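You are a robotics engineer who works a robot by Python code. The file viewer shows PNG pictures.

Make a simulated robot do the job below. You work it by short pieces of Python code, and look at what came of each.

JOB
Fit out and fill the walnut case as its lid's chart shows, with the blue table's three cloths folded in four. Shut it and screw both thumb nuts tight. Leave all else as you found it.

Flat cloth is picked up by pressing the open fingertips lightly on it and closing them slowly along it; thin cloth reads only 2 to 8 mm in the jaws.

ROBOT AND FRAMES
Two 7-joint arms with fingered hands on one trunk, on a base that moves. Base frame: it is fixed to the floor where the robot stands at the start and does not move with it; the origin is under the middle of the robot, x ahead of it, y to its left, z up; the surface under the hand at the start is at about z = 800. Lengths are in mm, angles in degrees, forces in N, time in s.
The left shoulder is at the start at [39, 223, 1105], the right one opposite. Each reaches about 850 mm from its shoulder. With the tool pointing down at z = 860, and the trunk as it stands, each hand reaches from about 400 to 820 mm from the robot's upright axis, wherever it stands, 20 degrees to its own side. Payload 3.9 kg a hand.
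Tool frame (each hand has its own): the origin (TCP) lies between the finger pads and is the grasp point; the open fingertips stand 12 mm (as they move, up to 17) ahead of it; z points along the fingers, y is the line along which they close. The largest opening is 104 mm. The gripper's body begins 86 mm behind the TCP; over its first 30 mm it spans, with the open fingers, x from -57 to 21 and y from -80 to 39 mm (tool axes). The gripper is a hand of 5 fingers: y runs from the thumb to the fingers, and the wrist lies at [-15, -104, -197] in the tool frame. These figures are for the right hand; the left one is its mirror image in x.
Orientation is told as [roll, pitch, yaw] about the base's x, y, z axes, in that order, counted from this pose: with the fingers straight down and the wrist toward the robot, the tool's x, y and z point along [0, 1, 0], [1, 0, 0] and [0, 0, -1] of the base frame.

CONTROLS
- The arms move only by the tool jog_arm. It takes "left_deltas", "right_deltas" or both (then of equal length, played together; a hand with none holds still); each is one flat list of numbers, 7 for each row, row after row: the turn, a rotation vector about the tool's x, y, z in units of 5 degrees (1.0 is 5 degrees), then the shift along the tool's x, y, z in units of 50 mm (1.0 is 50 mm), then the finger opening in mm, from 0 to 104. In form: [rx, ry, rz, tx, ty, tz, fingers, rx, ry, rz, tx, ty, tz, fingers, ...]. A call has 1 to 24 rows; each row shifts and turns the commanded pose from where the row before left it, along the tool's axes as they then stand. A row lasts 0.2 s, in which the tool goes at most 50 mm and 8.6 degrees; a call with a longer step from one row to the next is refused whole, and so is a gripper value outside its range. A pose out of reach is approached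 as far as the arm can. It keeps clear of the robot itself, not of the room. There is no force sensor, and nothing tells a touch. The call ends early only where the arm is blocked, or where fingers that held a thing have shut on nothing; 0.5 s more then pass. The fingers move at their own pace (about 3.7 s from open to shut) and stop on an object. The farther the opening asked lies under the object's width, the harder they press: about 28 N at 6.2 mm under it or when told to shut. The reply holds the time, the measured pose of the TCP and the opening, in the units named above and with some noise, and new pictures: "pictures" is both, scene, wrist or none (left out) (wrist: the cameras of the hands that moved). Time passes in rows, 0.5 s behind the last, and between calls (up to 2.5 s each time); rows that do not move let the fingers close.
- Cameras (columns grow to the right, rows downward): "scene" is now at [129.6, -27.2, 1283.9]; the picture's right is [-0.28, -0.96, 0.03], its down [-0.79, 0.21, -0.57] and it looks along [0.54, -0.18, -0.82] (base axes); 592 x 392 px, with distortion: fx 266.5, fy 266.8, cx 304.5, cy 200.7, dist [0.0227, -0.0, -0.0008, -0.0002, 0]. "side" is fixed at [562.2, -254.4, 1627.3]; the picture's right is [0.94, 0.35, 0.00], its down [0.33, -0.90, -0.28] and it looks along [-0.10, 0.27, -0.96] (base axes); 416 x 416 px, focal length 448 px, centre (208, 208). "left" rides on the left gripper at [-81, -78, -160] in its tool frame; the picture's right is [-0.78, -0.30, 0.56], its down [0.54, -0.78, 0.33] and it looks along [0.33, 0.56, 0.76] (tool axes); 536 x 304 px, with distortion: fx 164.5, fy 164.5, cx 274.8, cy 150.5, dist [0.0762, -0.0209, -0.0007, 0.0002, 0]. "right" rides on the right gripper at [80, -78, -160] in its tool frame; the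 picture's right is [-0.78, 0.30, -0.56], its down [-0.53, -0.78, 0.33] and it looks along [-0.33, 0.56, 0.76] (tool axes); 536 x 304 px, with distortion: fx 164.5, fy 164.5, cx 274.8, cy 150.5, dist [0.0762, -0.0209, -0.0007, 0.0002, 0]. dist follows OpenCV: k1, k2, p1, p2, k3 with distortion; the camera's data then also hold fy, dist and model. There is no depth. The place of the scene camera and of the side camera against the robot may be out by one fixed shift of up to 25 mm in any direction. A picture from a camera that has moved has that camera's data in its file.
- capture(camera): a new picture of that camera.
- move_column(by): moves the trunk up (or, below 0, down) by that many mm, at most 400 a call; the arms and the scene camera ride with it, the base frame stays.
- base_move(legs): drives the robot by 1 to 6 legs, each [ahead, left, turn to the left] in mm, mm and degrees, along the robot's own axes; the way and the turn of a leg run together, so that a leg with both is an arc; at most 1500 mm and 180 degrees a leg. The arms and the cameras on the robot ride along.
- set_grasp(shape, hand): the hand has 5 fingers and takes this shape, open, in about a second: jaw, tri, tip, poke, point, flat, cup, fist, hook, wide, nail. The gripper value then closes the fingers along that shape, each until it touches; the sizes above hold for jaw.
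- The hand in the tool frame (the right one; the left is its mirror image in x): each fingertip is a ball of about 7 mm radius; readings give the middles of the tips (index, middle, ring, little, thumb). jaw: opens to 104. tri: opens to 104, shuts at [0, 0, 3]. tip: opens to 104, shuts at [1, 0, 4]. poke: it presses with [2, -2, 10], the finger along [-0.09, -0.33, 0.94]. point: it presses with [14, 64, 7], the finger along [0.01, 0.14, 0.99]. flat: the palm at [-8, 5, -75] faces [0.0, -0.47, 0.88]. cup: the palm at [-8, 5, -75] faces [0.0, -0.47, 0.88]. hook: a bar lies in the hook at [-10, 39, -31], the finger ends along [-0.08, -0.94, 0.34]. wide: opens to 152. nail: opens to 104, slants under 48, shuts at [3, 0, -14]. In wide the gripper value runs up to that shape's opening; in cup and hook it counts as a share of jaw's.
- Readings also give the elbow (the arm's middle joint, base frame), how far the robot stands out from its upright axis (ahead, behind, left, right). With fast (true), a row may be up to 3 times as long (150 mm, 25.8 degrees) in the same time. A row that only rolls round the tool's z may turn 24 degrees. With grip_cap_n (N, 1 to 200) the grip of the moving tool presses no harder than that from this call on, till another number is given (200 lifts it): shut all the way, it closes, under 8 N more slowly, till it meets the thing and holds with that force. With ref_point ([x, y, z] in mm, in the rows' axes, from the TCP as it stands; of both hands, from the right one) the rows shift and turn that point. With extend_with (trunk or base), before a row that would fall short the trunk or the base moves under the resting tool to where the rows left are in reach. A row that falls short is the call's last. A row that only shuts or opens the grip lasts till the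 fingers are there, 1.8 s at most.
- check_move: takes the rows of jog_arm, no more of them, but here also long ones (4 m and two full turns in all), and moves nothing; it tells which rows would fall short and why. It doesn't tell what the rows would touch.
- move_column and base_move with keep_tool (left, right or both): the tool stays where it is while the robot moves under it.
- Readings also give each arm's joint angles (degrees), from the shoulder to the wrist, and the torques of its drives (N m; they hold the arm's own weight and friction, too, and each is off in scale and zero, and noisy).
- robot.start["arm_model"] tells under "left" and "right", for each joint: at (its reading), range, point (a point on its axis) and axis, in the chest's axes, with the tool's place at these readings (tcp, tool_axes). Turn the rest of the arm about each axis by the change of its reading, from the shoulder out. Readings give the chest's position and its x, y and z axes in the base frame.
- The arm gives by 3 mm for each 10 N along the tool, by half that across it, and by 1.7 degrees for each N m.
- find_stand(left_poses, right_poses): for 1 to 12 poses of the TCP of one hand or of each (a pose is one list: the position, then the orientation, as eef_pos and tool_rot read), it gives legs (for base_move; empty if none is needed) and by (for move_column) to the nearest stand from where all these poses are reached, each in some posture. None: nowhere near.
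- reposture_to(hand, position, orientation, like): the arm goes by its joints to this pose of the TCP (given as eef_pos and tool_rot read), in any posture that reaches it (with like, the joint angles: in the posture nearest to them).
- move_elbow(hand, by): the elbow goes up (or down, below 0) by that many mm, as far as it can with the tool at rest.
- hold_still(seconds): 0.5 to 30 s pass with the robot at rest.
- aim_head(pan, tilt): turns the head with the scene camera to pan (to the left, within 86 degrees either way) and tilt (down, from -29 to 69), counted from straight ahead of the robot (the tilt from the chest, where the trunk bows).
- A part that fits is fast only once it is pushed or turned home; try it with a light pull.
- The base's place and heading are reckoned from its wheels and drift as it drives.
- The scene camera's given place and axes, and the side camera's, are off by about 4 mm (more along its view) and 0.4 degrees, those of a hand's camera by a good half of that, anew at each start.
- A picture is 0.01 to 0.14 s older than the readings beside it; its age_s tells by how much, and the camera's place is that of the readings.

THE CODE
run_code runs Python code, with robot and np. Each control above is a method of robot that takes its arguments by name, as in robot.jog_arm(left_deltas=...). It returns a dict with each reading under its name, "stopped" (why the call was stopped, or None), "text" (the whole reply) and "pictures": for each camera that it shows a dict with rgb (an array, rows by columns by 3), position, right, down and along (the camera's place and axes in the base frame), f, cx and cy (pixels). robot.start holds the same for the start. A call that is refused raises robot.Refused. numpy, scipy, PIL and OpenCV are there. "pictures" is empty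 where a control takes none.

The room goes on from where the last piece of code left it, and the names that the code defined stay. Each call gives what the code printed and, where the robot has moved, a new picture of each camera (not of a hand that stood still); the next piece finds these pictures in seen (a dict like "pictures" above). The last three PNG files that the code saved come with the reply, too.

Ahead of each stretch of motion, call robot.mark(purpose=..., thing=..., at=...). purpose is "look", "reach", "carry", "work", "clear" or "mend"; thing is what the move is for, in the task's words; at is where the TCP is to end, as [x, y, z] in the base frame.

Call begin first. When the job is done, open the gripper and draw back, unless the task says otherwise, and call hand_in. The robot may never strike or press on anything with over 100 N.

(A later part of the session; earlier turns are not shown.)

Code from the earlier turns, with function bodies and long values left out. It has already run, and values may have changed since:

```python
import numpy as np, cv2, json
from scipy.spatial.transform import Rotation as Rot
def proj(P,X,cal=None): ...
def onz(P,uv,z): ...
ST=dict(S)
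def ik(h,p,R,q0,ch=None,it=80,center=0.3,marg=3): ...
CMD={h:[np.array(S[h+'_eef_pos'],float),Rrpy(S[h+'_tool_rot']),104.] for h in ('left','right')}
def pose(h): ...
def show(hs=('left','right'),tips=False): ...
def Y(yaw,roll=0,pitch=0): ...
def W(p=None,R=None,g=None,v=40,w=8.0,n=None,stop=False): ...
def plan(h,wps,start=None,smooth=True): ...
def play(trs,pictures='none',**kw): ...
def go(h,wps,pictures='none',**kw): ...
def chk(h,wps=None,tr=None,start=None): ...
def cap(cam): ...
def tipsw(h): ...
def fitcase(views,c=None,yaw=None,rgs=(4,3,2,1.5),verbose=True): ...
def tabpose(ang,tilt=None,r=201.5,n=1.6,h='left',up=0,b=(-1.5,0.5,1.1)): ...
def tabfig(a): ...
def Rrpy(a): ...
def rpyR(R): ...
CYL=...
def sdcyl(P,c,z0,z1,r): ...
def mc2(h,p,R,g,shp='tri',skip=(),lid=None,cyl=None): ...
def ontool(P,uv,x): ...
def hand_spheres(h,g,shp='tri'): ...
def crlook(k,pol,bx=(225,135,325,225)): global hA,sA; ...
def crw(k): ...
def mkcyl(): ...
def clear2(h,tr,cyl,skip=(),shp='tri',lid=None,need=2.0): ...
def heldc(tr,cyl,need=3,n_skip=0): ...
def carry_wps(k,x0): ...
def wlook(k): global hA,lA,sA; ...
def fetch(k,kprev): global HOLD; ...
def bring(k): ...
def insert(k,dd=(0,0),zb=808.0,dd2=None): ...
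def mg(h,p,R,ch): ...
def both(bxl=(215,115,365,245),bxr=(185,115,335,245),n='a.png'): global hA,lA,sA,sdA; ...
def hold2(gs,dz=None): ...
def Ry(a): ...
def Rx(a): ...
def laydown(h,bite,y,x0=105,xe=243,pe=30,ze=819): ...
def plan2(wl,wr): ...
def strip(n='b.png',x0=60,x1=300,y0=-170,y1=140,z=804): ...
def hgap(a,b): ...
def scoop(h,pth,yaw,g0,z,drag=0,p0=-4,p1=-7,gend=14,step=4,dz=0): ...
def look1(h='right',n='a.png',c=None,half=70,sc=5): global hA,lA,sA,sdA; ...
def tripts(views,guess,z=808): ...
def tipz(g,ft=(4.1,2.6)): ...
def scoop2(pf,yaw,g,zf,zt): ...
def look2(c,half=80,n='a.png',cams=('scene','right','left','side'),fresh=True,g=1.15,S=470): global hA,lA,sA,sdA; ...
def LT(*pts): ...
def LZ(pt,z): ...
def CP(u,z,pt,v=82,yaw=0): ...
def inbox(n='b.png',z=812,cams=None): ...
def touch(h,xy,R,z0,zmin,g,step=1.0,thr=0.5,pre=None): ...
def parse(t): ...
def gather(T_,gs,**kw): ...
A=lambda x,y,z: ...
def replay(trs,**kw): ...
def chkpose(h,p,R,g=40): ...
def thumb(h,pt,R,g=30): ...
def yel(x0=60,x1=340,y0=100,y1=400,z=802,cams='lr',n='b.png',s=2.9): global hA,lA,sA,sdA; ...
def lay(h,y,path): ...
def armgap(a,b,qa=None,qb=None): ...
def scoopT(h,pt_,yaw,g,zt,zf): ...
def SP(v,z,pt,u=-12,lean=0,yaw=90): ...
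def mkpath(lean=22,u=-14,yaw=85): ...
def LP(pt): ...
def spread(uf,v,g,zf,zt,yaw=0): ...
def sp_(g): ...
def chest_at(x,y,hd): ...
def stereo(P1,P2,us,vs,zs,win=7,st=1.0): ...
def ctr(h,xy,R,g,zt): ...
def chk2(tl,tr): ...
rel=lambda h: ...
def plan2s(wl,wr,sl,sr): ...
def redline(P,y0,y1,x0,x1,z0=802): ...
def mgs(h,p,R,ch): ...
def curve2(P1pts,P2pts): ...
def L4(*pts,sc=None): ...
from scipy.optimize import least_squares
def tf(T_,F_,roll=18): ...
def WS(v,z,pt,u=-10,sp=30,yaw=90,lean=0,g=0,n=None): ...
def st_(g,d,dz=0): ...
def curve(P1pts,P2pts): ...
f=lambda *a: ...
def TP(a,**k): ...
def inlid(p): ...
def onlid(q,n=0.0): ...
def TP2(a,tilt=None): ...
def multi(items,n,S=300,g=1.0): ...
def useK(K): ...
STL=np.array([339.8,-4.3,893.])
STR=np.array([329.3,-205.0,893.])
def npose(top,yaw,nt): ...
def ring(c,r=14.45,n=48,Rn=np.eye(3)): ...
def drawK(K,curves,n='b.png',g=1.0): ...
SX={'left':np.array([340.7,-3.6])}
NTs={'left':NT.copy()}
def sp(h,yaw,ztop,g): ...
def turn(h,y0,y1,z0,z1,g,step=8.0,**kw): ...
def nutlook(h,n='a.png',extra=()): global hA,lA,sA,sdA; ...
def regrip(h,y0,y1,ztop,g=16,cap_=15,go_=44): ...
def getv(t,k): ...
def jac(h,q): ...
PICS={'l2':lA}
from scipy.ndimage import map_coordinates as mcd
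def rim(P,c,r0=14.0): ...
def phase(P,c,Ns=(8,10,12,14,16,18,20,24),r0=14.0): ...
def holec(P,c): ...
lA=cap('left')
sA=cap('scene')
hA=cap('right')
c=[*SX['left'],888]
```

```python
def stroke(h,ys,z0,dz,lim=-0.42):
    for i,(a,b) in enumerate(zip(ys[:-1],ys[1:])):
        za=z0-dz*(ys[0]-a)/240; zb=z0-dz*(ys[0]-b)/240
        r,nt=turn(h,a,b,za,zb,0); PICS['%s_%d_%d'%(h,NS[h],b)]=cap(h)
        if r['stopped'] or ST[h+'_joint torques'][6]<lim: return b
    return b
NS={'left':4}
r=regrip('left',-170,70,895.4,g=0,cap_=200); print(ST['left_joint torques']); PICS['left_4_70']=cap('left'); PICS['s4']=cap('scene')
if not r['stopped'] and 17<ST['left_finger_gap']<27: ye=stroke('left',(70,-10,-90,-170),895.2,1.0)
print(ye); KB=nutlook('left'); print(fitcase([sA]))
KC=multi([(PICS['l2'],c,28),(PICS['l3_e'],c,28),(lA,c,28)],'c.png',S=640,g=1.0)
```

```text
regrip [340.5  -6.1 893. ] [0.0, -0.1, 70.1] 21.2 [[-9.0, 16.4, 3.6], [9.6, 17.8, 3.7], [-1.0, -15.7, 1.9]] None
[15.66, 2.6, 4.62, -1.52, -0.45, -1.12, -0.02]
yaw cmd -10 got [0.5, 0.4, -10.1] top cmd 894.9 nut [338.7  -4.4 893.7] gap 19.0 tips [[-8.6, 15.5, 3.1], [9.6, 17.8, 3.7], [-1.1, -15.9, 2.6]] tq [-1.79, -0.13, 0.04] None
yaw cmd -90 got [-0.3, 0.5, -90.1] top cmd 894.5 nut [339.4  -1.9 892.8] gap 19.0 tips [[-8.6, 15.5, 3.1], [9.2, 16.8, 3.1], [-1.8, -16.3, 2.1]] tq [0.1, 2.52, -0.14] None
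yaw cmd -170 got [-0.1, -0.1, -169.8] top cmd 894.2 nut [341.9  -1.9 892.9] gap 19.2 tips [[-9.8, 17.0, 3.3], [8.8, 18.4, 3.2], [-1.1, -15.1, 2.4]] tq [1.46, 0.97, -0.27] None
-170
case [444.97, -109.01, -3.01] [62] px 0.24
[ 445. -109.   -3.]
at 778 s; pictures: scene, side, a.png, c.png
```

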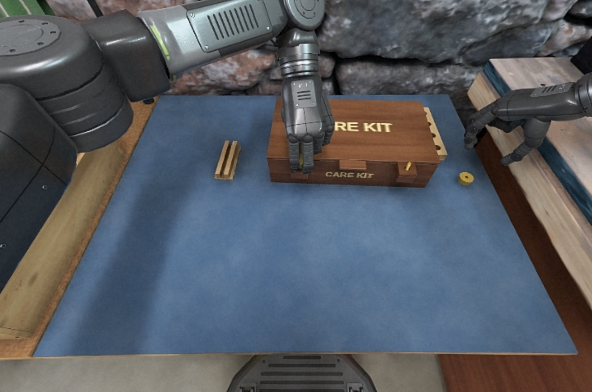

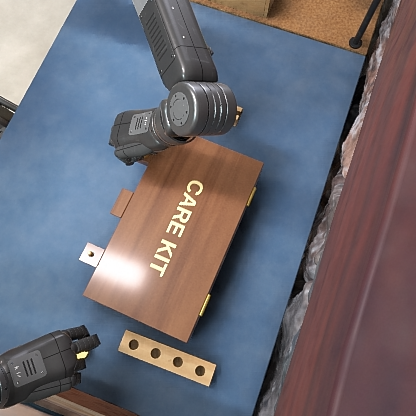

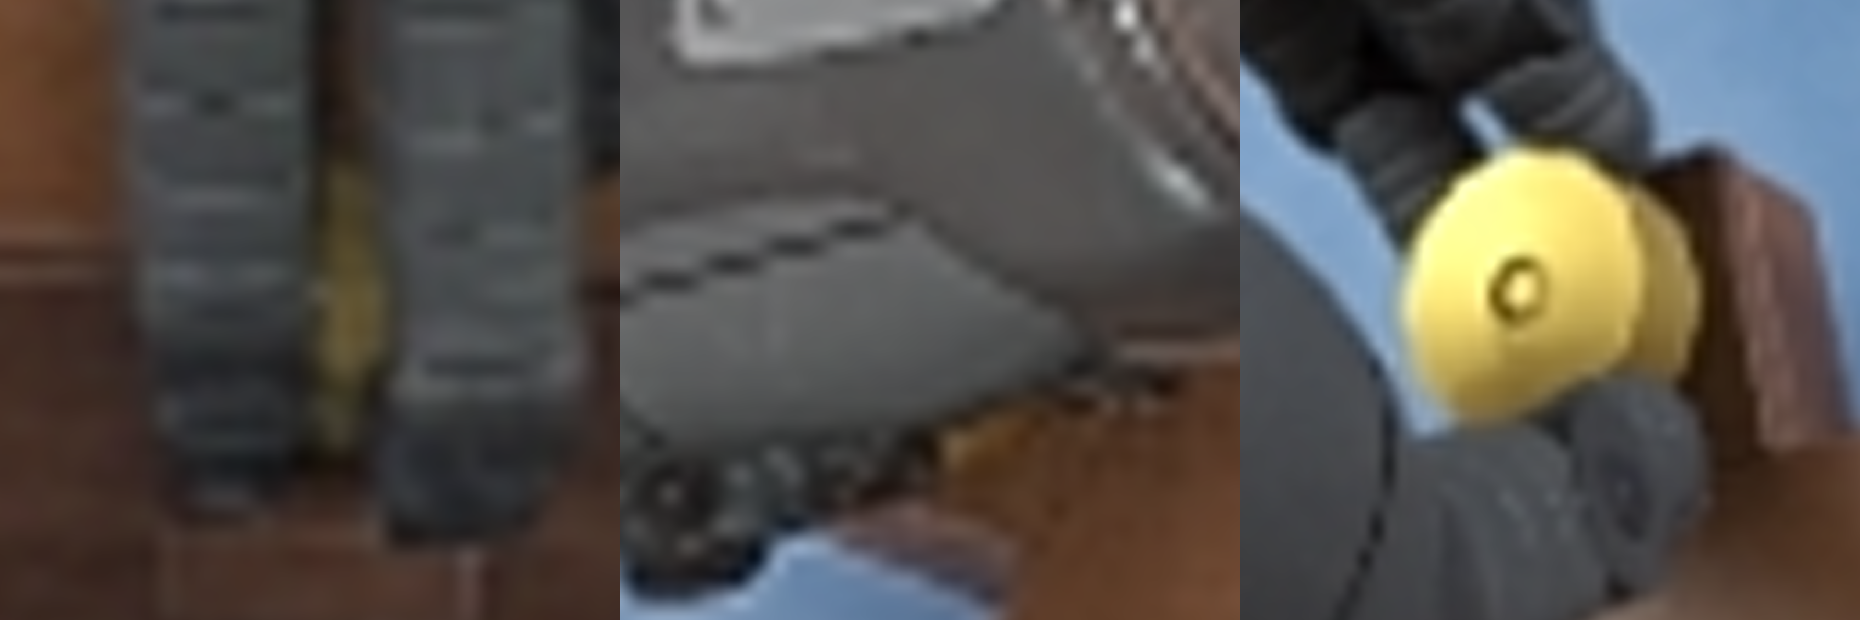

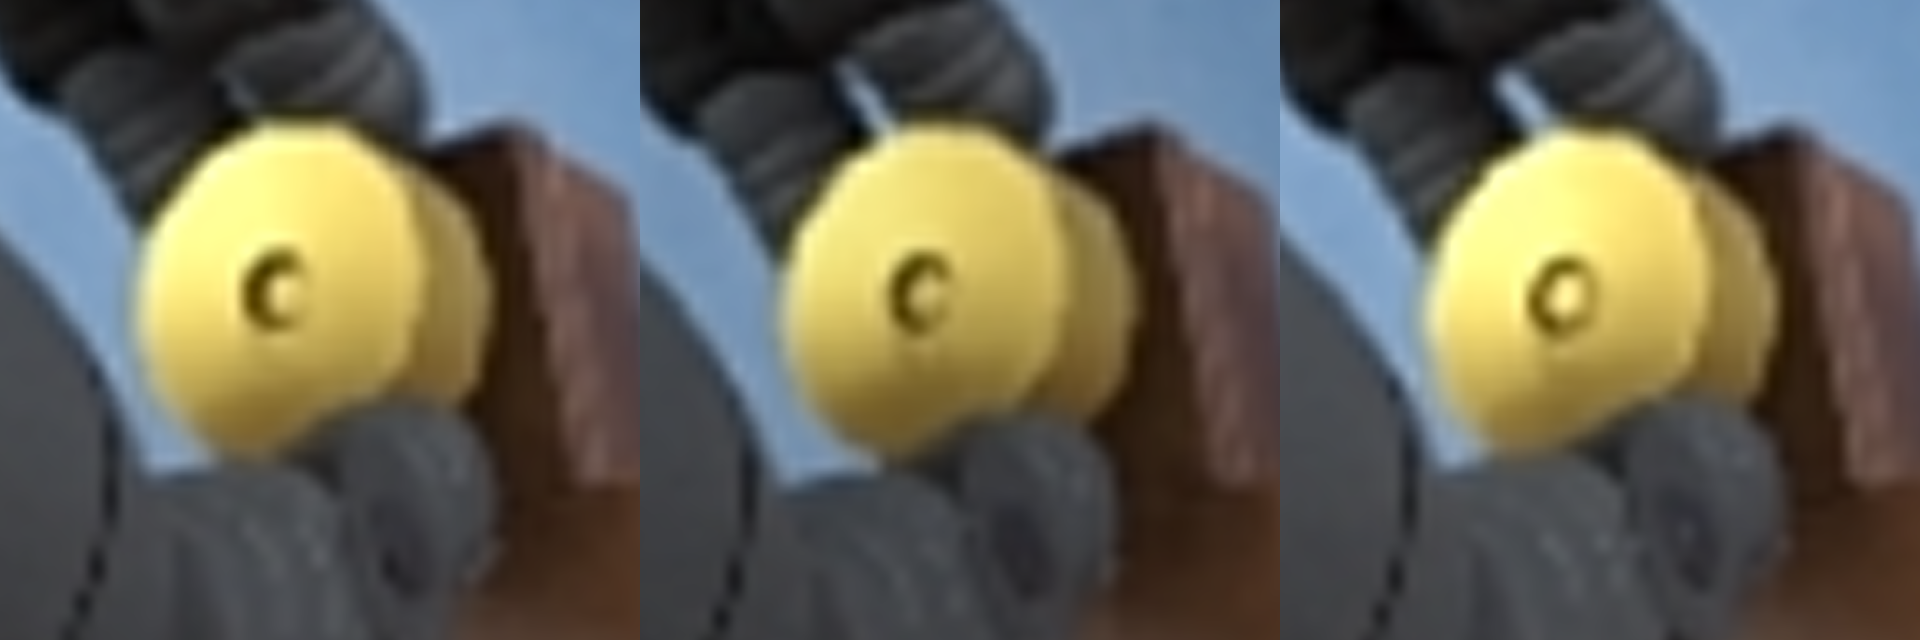

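```python
def qtrack(h,S_,ys,q0,y0):
    out={}
    for sg in (1,-1):
        q=np.array(q0,float)
        for y in sorted([y for y in ys if (y-y0)*sg>=0],key=lambda y:abs(y-y0)):
            q,e,m=ik(h,S_,Y(y),q,None,it=200); out[y]=q.copy()
    return out
YL=list(range(-190,81,15)); YR=list(range(-80,191,15))
QL=qtrack('left',STL,YL,[113.2,20.5,-110.7,113.5,60.2,-67.9,93.3],-10)
q0,e,m=ik('right',STR,Y(40),np.array(ST['right_joint angles']),None,it=300); QR=qtrack('right',STR,YR,q0,40)
print('     '+' '.join('%4d'%y for y in YR))
for a in YL:
    print('%4d '%a+' '.join('%4d'%armgap((STL,Y(a),30.),(STR,Y(b),30.),QL[a],QR[b])[0] for b in YR))
```

```text
      -80  -65  -50  -35  -20   -5   10   25   40   55   70   85  100  115  130  145  160  175  190
-190    5    8   21   39   61   85  110  109  105  102  100   99   99   89   84   81   79   52   25
-175   30   24   31   46   65   88  114  110  104   97   93   93   93   91   82   78   80   79   53
-160   47   36   38   52   70   94  114  106   99   92   89   90   89   87   78   74   76   80   80
-145   57   44   45   57   77  102  111  103   97   91   89   91   90   83   76   74   77   81   81
-130   64   51   51   64   82  105  112  106  100   95   95   95   95   85   79   79   83   86   84
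-115   69   56   57   67   83  104  119  112  107  102   98   99   98   92   87   89   90   95   91
-100   71   62   61   66   82  104  125  115  106  100   97   99   98  100   92   89   91   96  100
 -85   72   68   61   67   84  106  125  115  107  101   97   98   98   99   93   89   90   95  100
 -70   73   69   62   68   86  110  124  114  105  100   98   99   98  100   92   89   91   97  100
 -55   65   65   62   68   75   82  102  116  108  103  102  102  102  101   95   93   96  102  101
 -40   41   37   47   62   49   53   71   99  113  109  109  109  110  106  100  100  104  107  105
 -25   15    8   16   36   21   22   41   69  100  118  119  118  120  112  107  107  111  113  110
 -10  -11  -21  -12    9   -8   -9   14   44   75  105  123  120  118  119  114  114  107  102   99
   5  -36  -45  -32   -8  -36  -31    0   31   61   89   99   95   94   95   95   88   82   77   73
  20  -52  -49  -29  -34  -33  -15   11   37   62   78   77   76   75   75   73   66   60   55   49
  35  -42  -40  -27  -28  -19  -13   10   39   64   64   63   63   63   61   55   49   43   36   27
  50  -63  -66  -48  -33  -42  -32   -6   23   53   63   63   63   59   53   47   40   33   23    8
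  65  -91  -83  -57  -43  -53  -35   -8   20   48   73   74   69   63   58   53   45   34   18   -2
  80  -99  -72  -46  -49  -41  -19    6   31   55   68   68   67   67   66   60   54   48   23   -3
at 778 s; pictures: none, as the robot has not moved
```

```python
NR=np.array([361.3,-358.7,812.5]); RN=Y(50,0,0)
pN=np.array([NR[0],NR[1],812.8])-RN[:,1]*0.9-np.array([0.6,-0.3,1.1])
robot.mark(purpose='reach',thing='right thumb nut',at=[float(x) for x in pN.round()])
tr=plan('right',[W(pN+[0,0,24],RN,46,v=18)]); clear2('right',tr+[(pN,RN,46.)],CYL,lid=0)
r=play({'right':tr}); show('right',tips=True)
hA=cap('right'); sA=cap('scene')
KB=multi([(sA,NR,45),(hA,NR,45)],'a.png',S=600)
def bore(P,c,z,rad=7):
    """centre of the dark bore near c, put on height z"""
    uv=proj(P,[c])[0]; g=cv2.cvtColor(P['rgb'],cv2.COLOR_RGB2GRAY).astype(float); d=np.linalg.norm(np.array(c)-np.array(P['position'])); rp=rad*P['f']/d
    for _ in range(3):
        yy,xx=np.mgrid[0:g.shape[0],0:g.shape[1]]; m=(xx+.5-uv[0])**2+(yy+.5-uv[1])**2<rp**2; w=np.clip(np.percentile(g[m],60)-g,0,None)*m; w=w*(w>0.3*w.max())
        uv=np.array([(w*(xx+.5)).sum(),(w*(yy+.5)).sum()])/w.sum()
    return onz(P,uv,z),uv
print(bore(hA,NR,812.3))
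```

```text
{}
right t 779.5 [360.4, -358.3, 836.5] [0.2, 0.1, 50.0] gap 47.0 | cmd [ 360.1 -359.1  835.7] [ 0.  0. 50.] 46.0 | q [78.2, 73.3, -80.1, 94.2, 106.5, -52.3, -38.2] elbow [15.0, -534.0, 1073.0]
   tips [[8.8, 31.4, 3.7], [-8.4, 30.6, 4.2], [-24.9, -7.0, -55.2], [-37.6, -8.0, -61.8], [0.8, -31.0, 3.3]] torques [9.35, 5.53, 9.09, 0.6, 0.49, 0.71, -0.06]
(array([ 362.7, -358. ,  812.3]), array([264. , 182.7]))
at 780 s; pictures: scene, right, side, a.png
```

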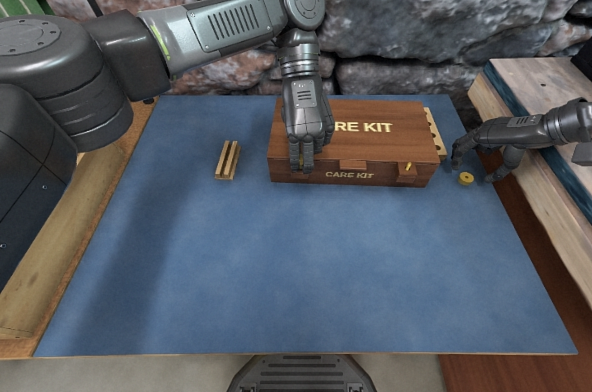

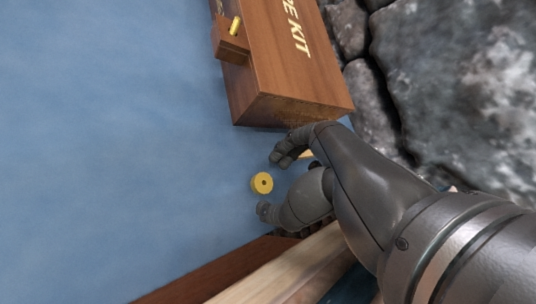

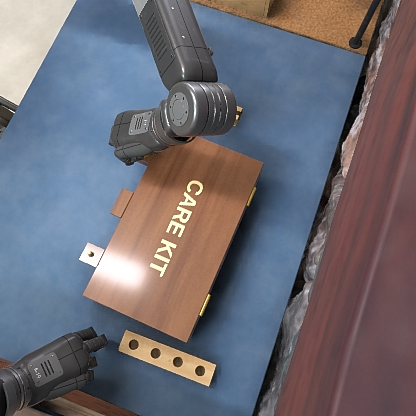

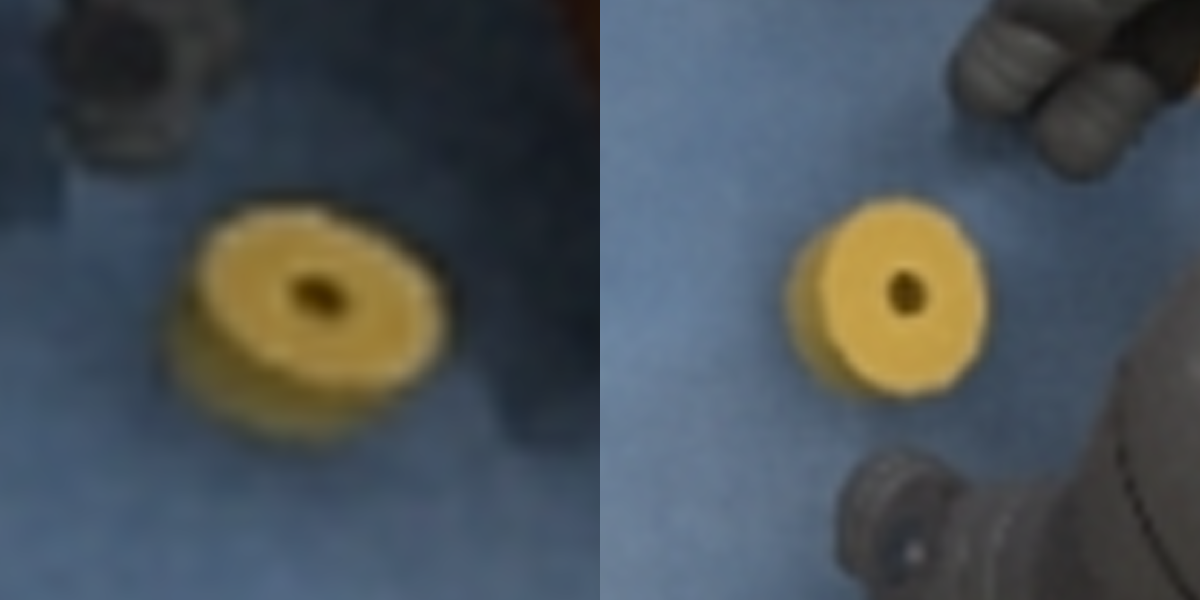

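```python
pN=np.array([362.0,-358.4,812.9])-RN[:,1]*1.0-np.array([0.3,0.6,0.9])
r=go('right',[W(pN,RN,42,v=10)]); print(pose('right')[0],tipsw('right')[[0,1,4]].round(1).tolist())
r=replay({'right':[(pN,RN,float(g)) for g in (37,32,27,22,16,16)]},grip_cap_n=15); show('right',tips=True)
hA=cap('right'); p,R=pose('right'); c0,_=bore(hA,[362,-358.4,812.5],812.5); print('nut in tool',(R.T@(c0-p)).round(2))
KB=multi([(cap('scene'),NR,35),(hA,NR,35)],'b.png',S=600)
NTs['right']=np.array([0,1.2,-0.3]); pH,RH=npose([329.8,-204.5,935],165,NTs['right'])
tr=plan('right',[W(pN+[0,0,25],RN,16,v=12),W((352,-335,915),Y(75),16,v=30),W((336,-250,945),Y(135),16,v=30),W(pH,RH,16,v=22)])
clear2('right',tr,CYL,lid=0); t=chk('right',tr=tr); print(len(tr),t[:30])
qa=np.array(ST['left_joint angles']); qb=np.array(ST['right_joint angles']); g_=[armgap(CMD['left'],x,qa,qb)[0] for x in tr[::2]+[tr[-1]]]; print(g_)
if t.startswith('every') and min(g_)>30 and 17<ST['right_finger_gap']<27:
    robot.mark(purpose='carry',thing='right thumb nut',at=[float(x) for x in (pH-[0,0,38]).round()])
    r=replay({'right':tr}); show('right',tips=True)
    hA=cap('right'); sA=cap('scene'); sdA=cap('side'); lA=cap('left')
    c_=[329.5,-204.5,908]
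    KB=multi([(sA,c_,45),(sdA,c_,45),(hA,c_,45)],'a.png',S=620)
```

```text
[ 361.6 -359.1  814. ] [[372.4, -331.7, 809.2], [386.4, -344.4, 810.1], [343.3, -381.3, 811.1]]
right t 782.6 [361.5, -359.1, 813.8] [-0.1, 0.5, 49.9] gap 22.9 | cmd [ 361.1 -359.8  812. ] [ 0.  0. 50.] 16.0 | q [75.8, 72.4, -80.7, 93.0, 105.8, -49.7, -39.5] elbow [18.0, -532.0, 1066.0]
   tips [[9.6, 18.5, 3.9], [-9.1, 16.0, 2.0], [-25.1, -6.0, -64.4], [-35.8, -7.3, -69.8], [0.1, -15.5, 1.8]] torques [8.79, 7.26, 7.69, -0.09, 0.18, 0.34, 0.01]
nut in tool [-0.7  2.3  1.3]
{}
18 every row is in reach
right fi
[263, 257, 235, 213, 191, 166, 136, 109, 86, 82]
right t 786.9 [331.5, -204.5, 936.2] [0.1, -0.2, 164.7] gap 21.1 | cmd [ 331.  -204.8  934.7] [  0.   0. 165.] 16.0 | q [100.5, 34.3, -92.1, 74.2, 125.5, -111.6, -118.3] elbow [188.0, -395.0, 1126.0]
   tips [[8.2, 19.3, 3.3], [-9.5, 15.9, 2.9], [-25.8, -4.0, -65.1], [-36.9, -5.0, -71.1], [0.1, -15.5, 1.8]] torques [14.88, 0.41, 8.13, -0.15, 0.78, -0.41, 0.02]
at 787 s; pictures: scene, right, side, b.png, a.png
```

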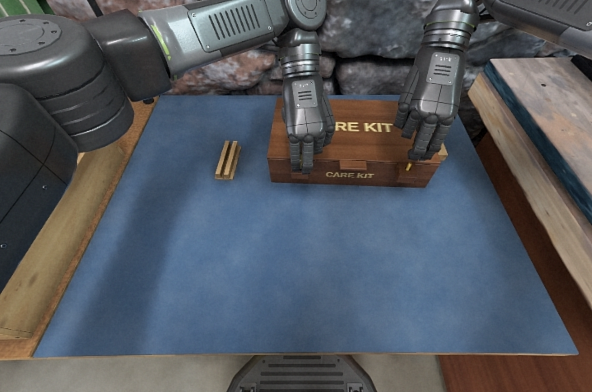

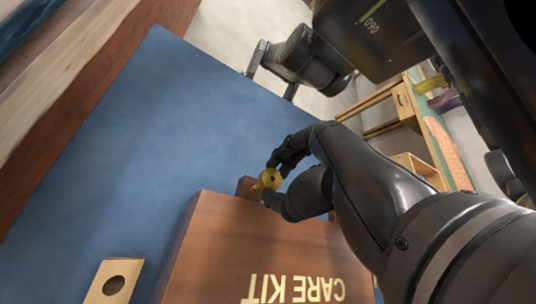

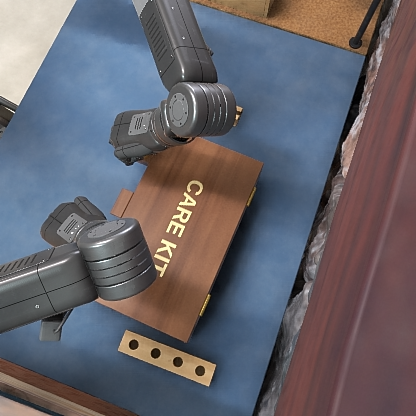

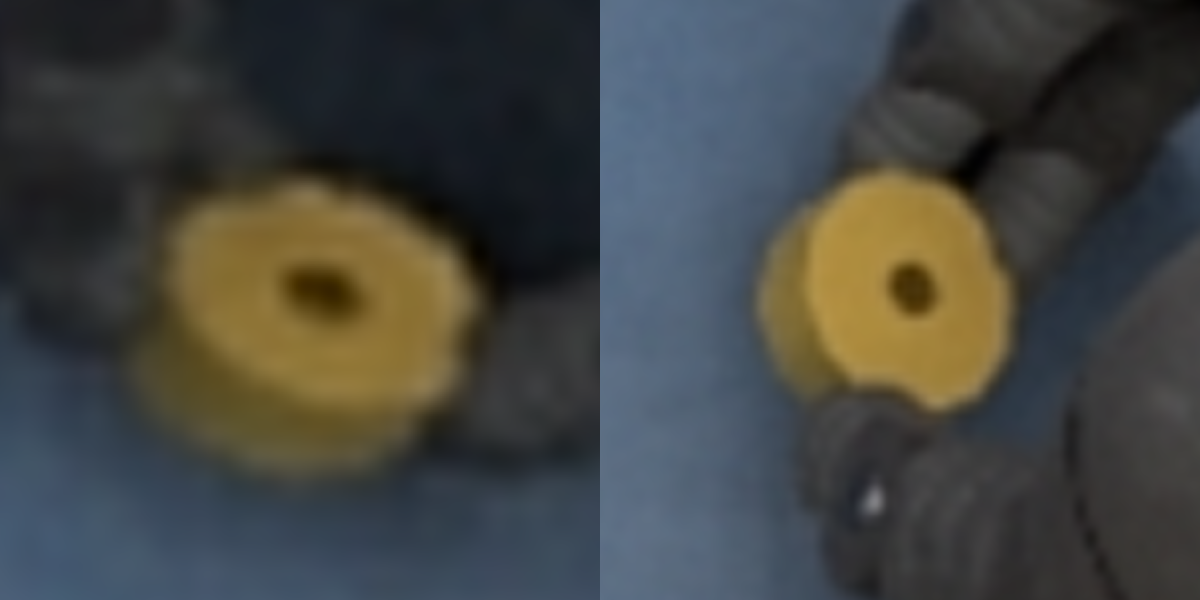

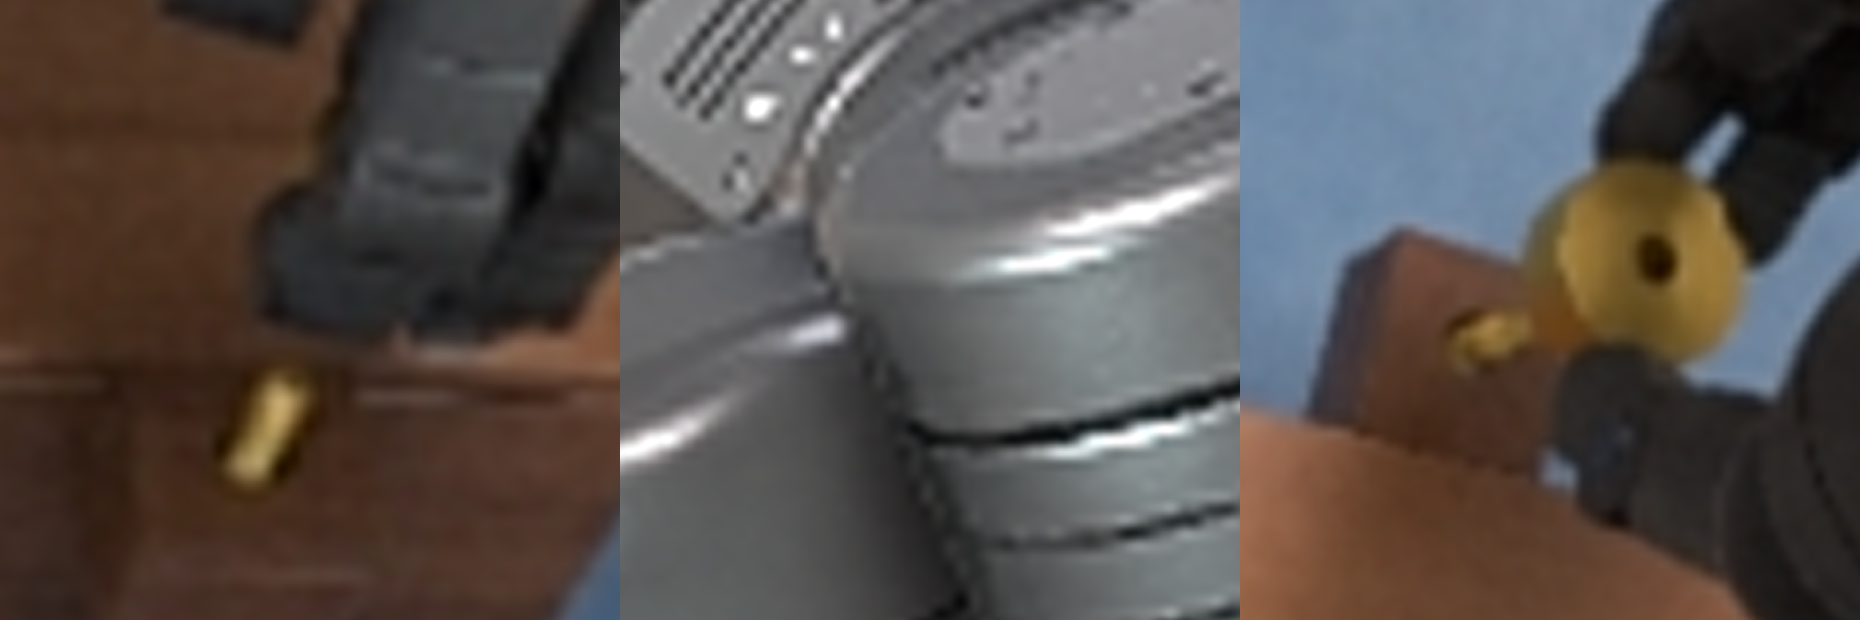

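```python
p,R=pose('right'); zn=p[2]-1.5
nut=LZ((1657,259),zn); holeR=LZ((1479,339),880.3); print(nut.round(2),holeR.round(2),(holeR-nut).round(2))
print('tri hole',f((1479,339),(258,447)),'tri tip',f((1522,326),(290,386)),'scene z880.3',LZ((258,447),880.3).round(1))
print('nut in tool',(R.T@(nut-p)).round(2))
KB=multi([(hA,[330,-204.5,915],32),(lA,[330,-204.5,915],45)],'a.png',S=900,g=0.8)
drawK(KB,[ring(nut,14),ring(nut-[0,0,12.2],14),ring(nut,3.2),ring(holeR,5),ring([holeR[0],holeR[1],894.5],3)],g=0.8)
```

```text
[ 327.5 -203.9  934.7] [ 328.5 -201.8  880.3] [  1.    2.  -54.4]
tri hole (array([ 328.8, -204.3,  883.7]), 0.7) tri tip (array([ 328.7, -203.9,  896.5]), 0.9) scene z880.3 [ 330.2 -207.   880.3]
nut in tool [0.4 4.  1.5]
at 787 s; pictures: a.png, b.png
```

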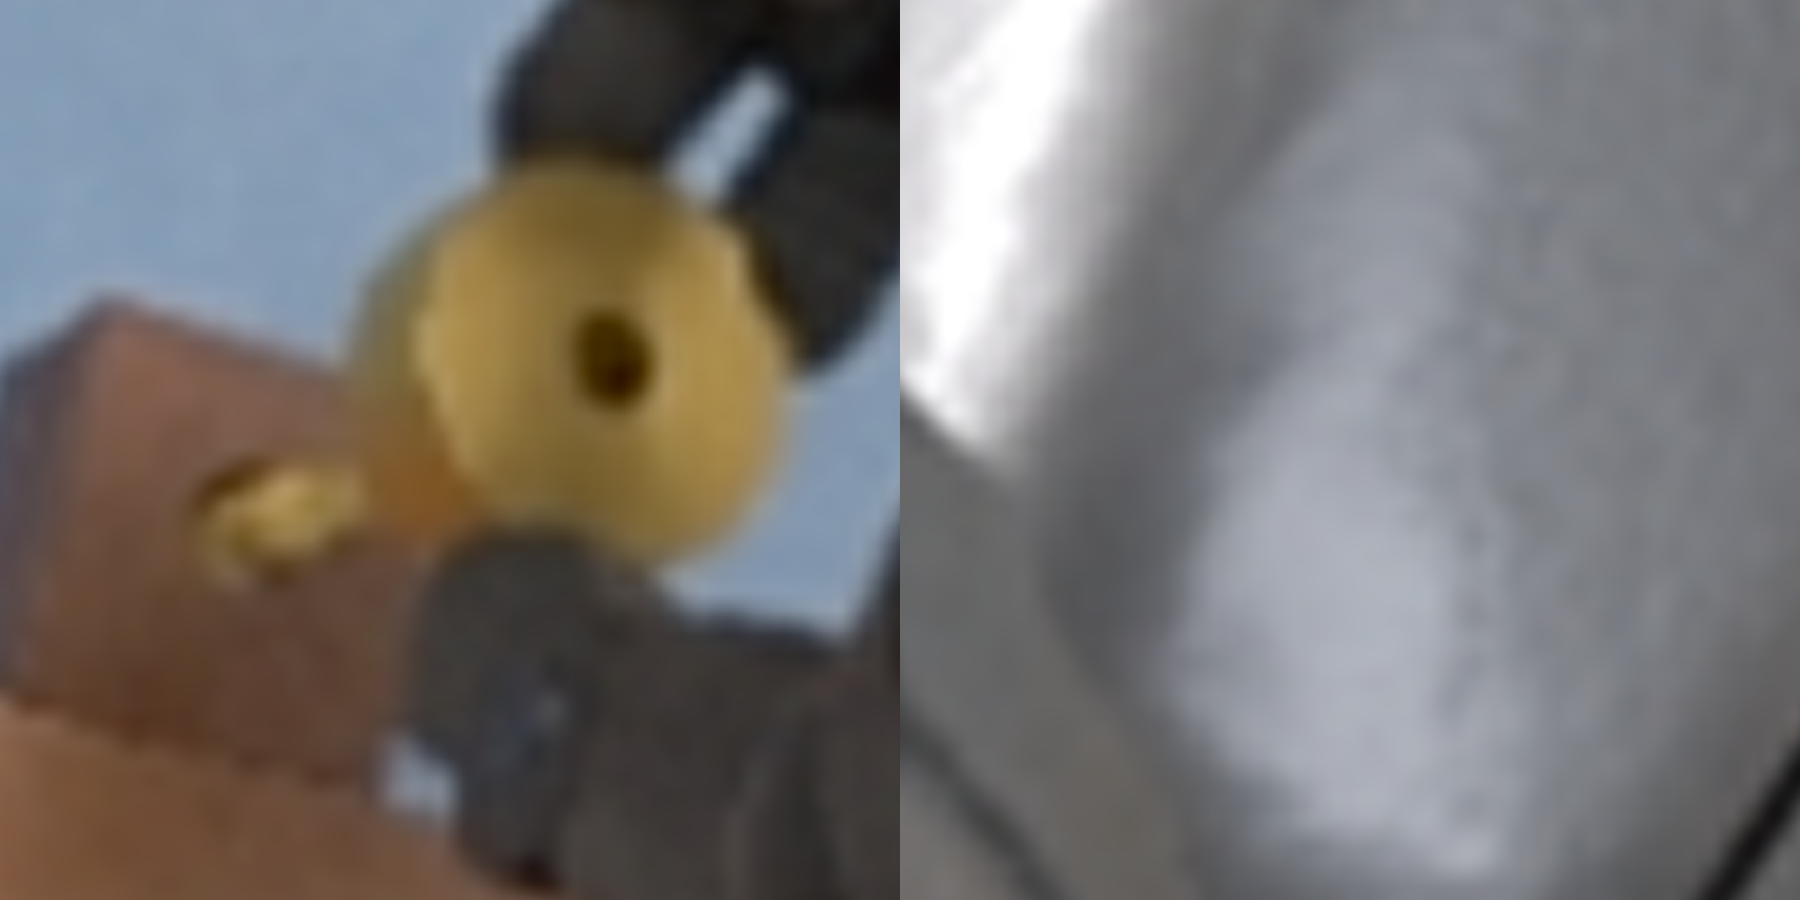

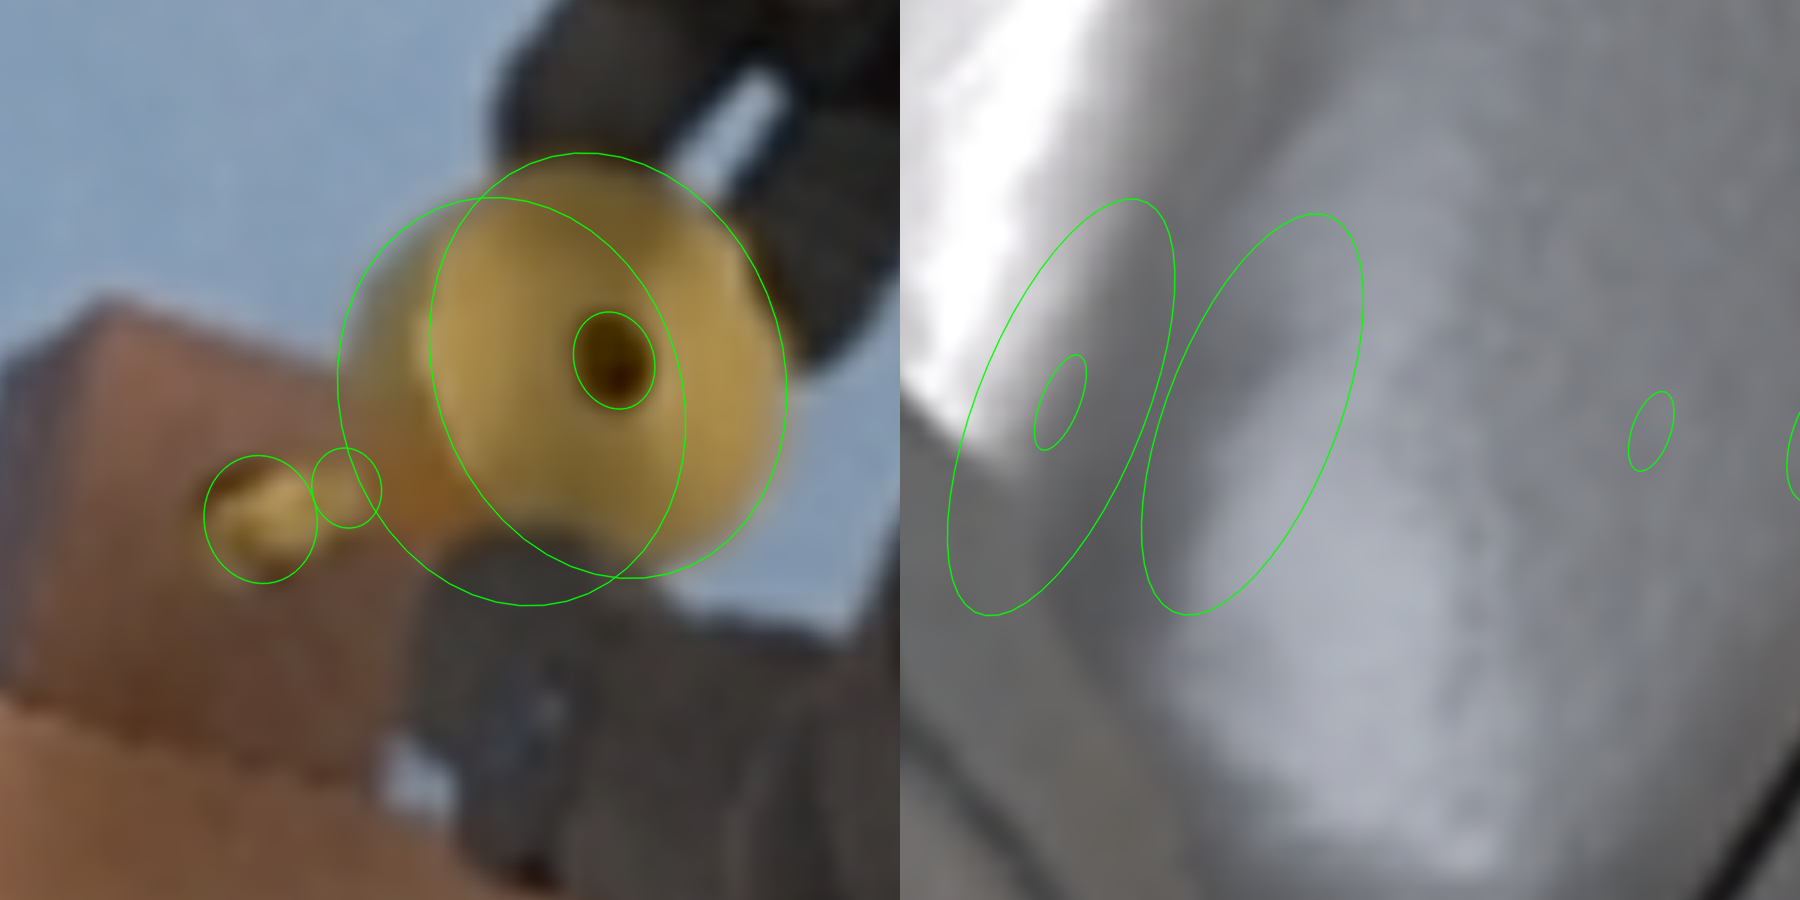

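```python
P,M=KB[0]
tp=np.array([(417,335),(425,280),(455,232),(570,160),(650,172),(715,208),(785,375),(783,430),(760,500),(715,548),(665,570),(455,460),(430,400)],float)
bt=np.array([(349,350),(357,300),(385,250),(420,213),(351,420),(365,480),(395,528)],float)
def px(X): return (proj(P,X)-0.5-M[:,2])/M[0,0]
def res(x,H=12.2):
    Rn=Rot.from_rotvec(np.radians([x[2],x[3],0])).as_matrix(); c=np.array([x[0],x[1],zn]); out=[]
    for pts,cc in ((tp,c),(bt,c-Rn[:,2]*H)):
        q=px(ring(cc,x[4],720,Rn)); ctr=q.mean(0); d=np.linalg.norm(pts[:,None]-q[None],axis=2); j=d.argmin(1)
        out+=list(d.min(1)*np.sign(np.linalg.norm(pts-ctr,axis=1)-np.linalg.norm(q[j]-ctr,axis=1)))
    return np.array(out+list(2*(px([c])[0]-[614,360])))
for H in (11.5,12.2,13):
    s=least_squares(res,[nut[0],nut[1],0,0,14],args=(H,),diff_step=None,x_scale=[1,1,3,3,1],method='trf',jac='3-point'); Rn=Rot.from_rotvec(np.radians([s.x[2],s.x[3],0])).as_matrix()
    print(H,s.x.round(2),np.std(s.fun).round(1),'bottom',(np.array([s.x[0],s.x[1],zn])-Rn[:,2]*H).round(2))
```

```text
11.5 [ 327.6 -204.     2.5    1.5   13.9] 3.4 bottom [ 327.2 -203.5  923.2]
12.2 [ 327.6 -204.     3.5    2.9   13.8] 3.6 bottom [ 326.9 -203.3  922.5]
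13 [ 327.6 -204.     4.6    4.2   13.7] 4.1 bottom [ 326.6 -203.   921.8]
at 787 s; pictures: none, as the robot has not moved
```

```python
p,R=pose('right'); NTr=R.T@(np.array([327.6,-204.0,zn])-p); bR=p-CMD['right'][0]; print(NTr,bR)
RI=Rot.from_rotvec(np.radians([-3.0,-2.5,0])).as_matrix()@Y(165)
def ipose(ztop,xy=(328.5,-202.0)): return np.array([*xy,ztop])-RI@NTr-bR
r=go('right',[W(ipose(919),RI,16,v=10),W(ipose(910),RI,16,v=5)]); p,R=pose('right'); print(p+R@NTr,ST['right_fingertips'])
hA=cap('right'); sA=cap('scene'); nut=p+R@NTr; c_=[328.5,-202.5,898]
KB=multi([(sA,c_,35),(hA,c_,35)],'a.png',S=800,g=0.8)
drawK(KB,[ring(nut,13.9),ring(nut-[0,0,12.2],13.9),ring(nut,3.2),ring(holeR,5)],g=0.8)
```

```text
[0.5 3.9 1.5] [0.5 0.3 1.5]
[ 328.5 -201.7  909.7] [[8.2, 19.3, 3.3], [-9.5, 15.9, 2.9], [-25.8, -4.0, -65.1], [-36.9, -5.0, -71.1], [0.1, -15.5, 1.8]]
at 788 s; pictures: scene, right, side, a.png, b.png
```

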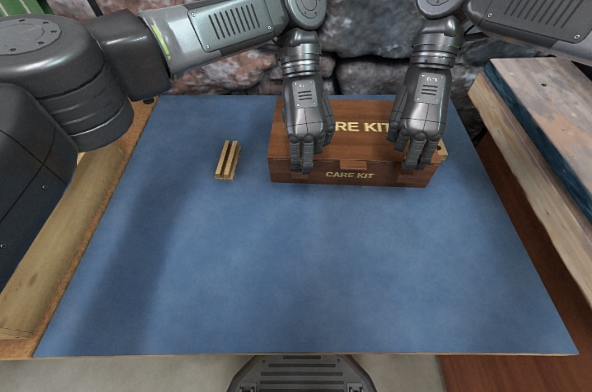

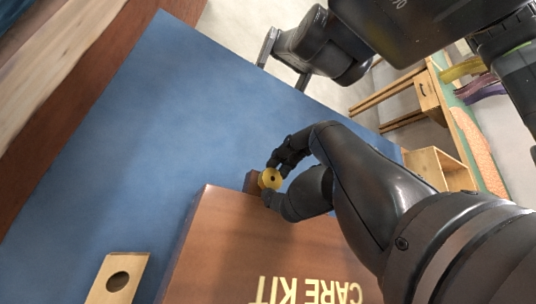

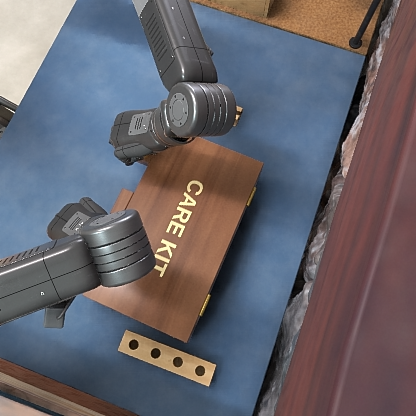

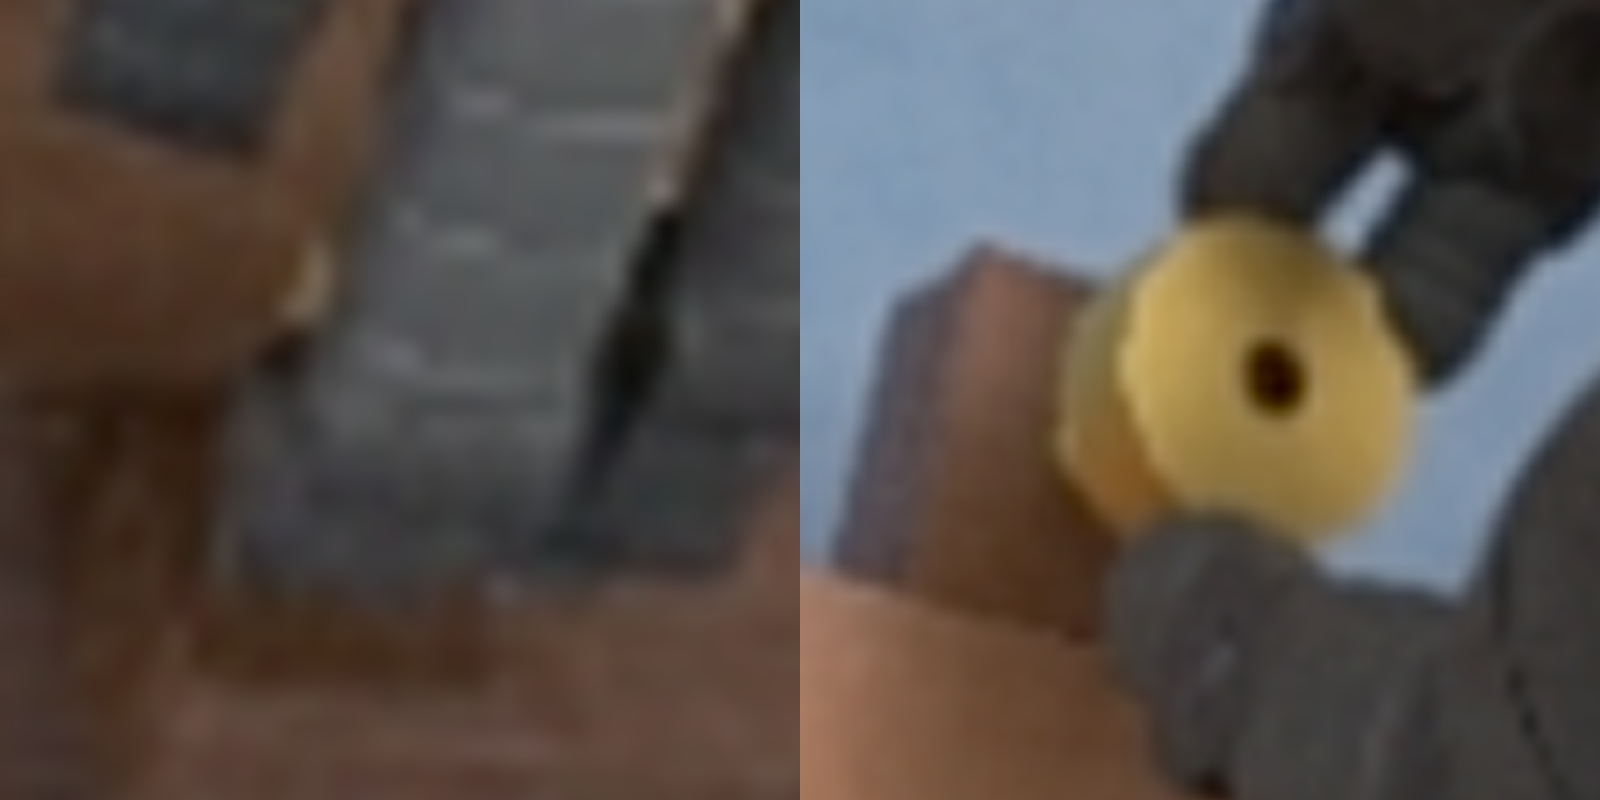

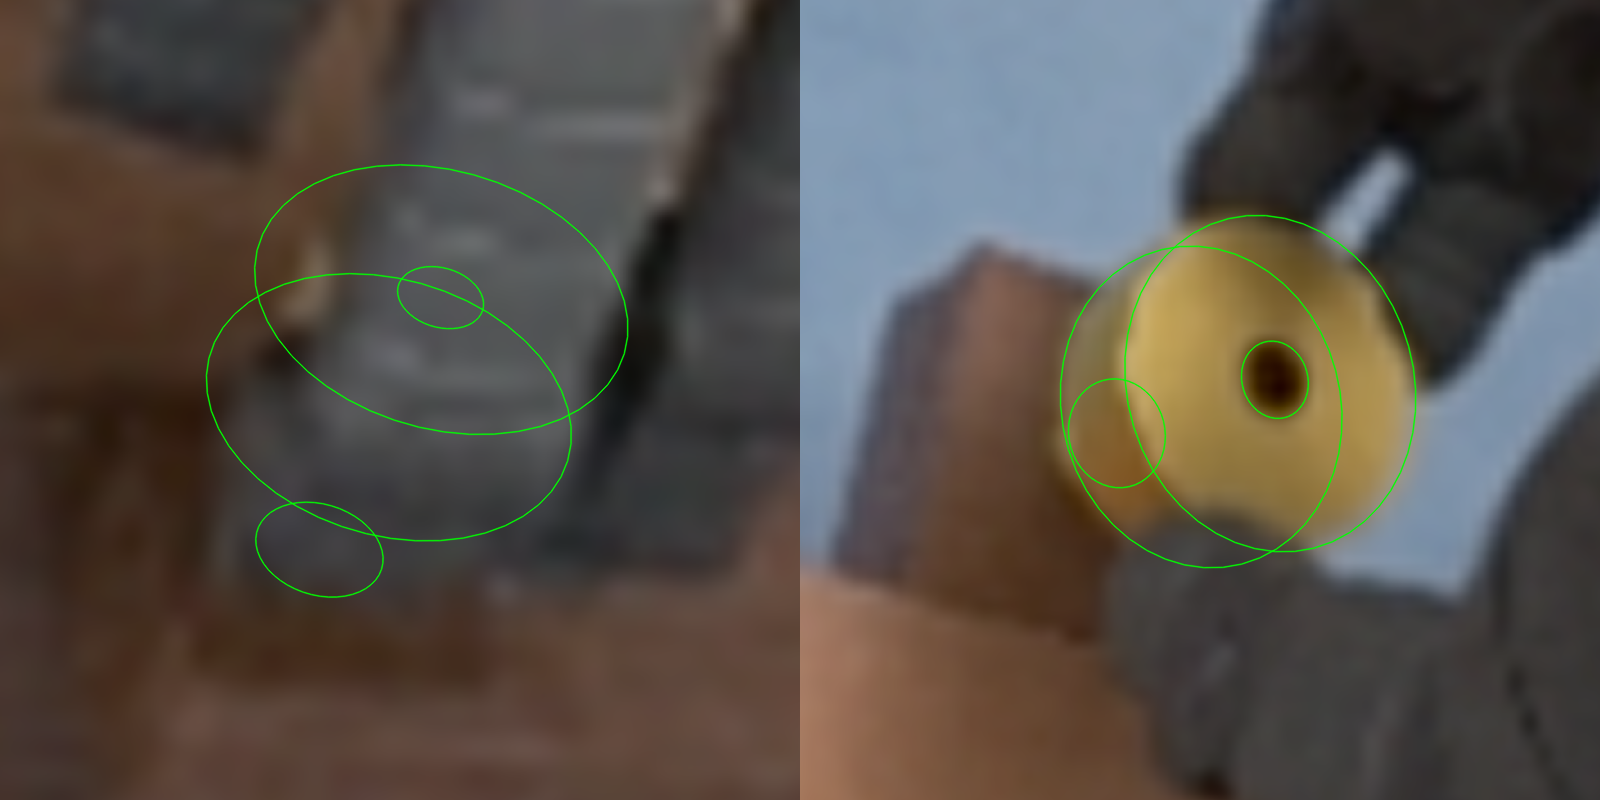

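```python
c1=onz(P,M@np.array([110,297,1.])+0.5,880.3); c2=LZ((985,243),880.3); print(c1.round(1),c2.round(1))
d=(c2-c1)[:2]; xy=np.array([328.5,-202.0])+np.clip(d,-1.2,1.2)*0.7; print(xy)
b0=pose('right')[0]-CMD['right'][0]; tq0=np.array(ST['right_joint torques'])
for zt in (904.5,901.5,898.5,896,894):
    r=go('right',[W(ipose(zt,xy),RI,16,v=3)])
    e=pose('right')[0]-CMD['right'][0]-b0; ft=np.array(ST['right_fingertips'])[[0,1,4]]; p,R=pose('right')
    print(zt,'nut top',(p+R@NTr).round(1),'err',e.round(1),'tips',ft.tolist(),'dtq',(np.array(ST['right_joint torques'])-tq0).round(1))
    if e[2]>0.9 or r['stopped']: break
hA=cap('right'); sA=cap('scene'); nut=p+R@NTr
KB=multi([(sA,c_,35),(hA,c_,35)],'a.png',S=800,g=0.8)
drawK(KB,[ring(nut,13.9),ring(nut-[0,0,12.2],13.9),ring(nut,3.2),ring(holeR,5)],g=0.8)
```

```text
[ 314.1 -217.5  880.3] [ 314.2 -217.9  880.3]
[ 328.6 -202.2]
904.5 nut top [ 328.4 -201.4  904.3] err [-0.2  0.5  0.1] tips [[8.9, 17.6, 3.4], [-7.7, 16.8, 1.4], [-1.5, -16.5, 1.5]] dtq [ 0.   1.7 -0.8 -0.1 -0.4  0.3  0. ]
901.5 nut top [ 328.6 -201.5  900.9] err [-0.   0.4 -0.3] tips [[9.3, 19.3, 3.6], [-8.7, 16.4, 3.2], [0.1, -17.2, 1.7]] dtq [ 0.   1.8 -0.8  0.1 -0.3  0.1  0. ]
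898.5 nut top [ 328.4 -201.5  898.7] err [-0.2  0.4  0.5] tips [[9.3, 19.3, 3.6], [-8.7, 16.4, 3.2], [0.1, -17.2, 1.7]] dtq [ 0.1  1.9 -0.7 -0.  -0.3  0.1  0.1]
896 nut top [ 328.4 -201.2  895.7] err [-0.2  0.7  0. ] tips [[7.9, 17.8, 4.3], [-8.7, 16.4, 3.2], [1.5, -16.8, 2.4]] dtq [ 0.   3.2 -0.6 -0.5 -0.5 -0.3  0.1]
894 nut top [ 328.6 -201.2  895.2] err [-0.   0.7  1.5] tips [[7.9, 19.6, 4.5], [-8.0, 15.0, 2.0], [0.7, -16.1, 2.8]] dtq [-0.5  2.5 -1.7 -0.9 -1.   0.   0. ]
at 793 s; pictures: scene, right, side, a.png, b.png
```

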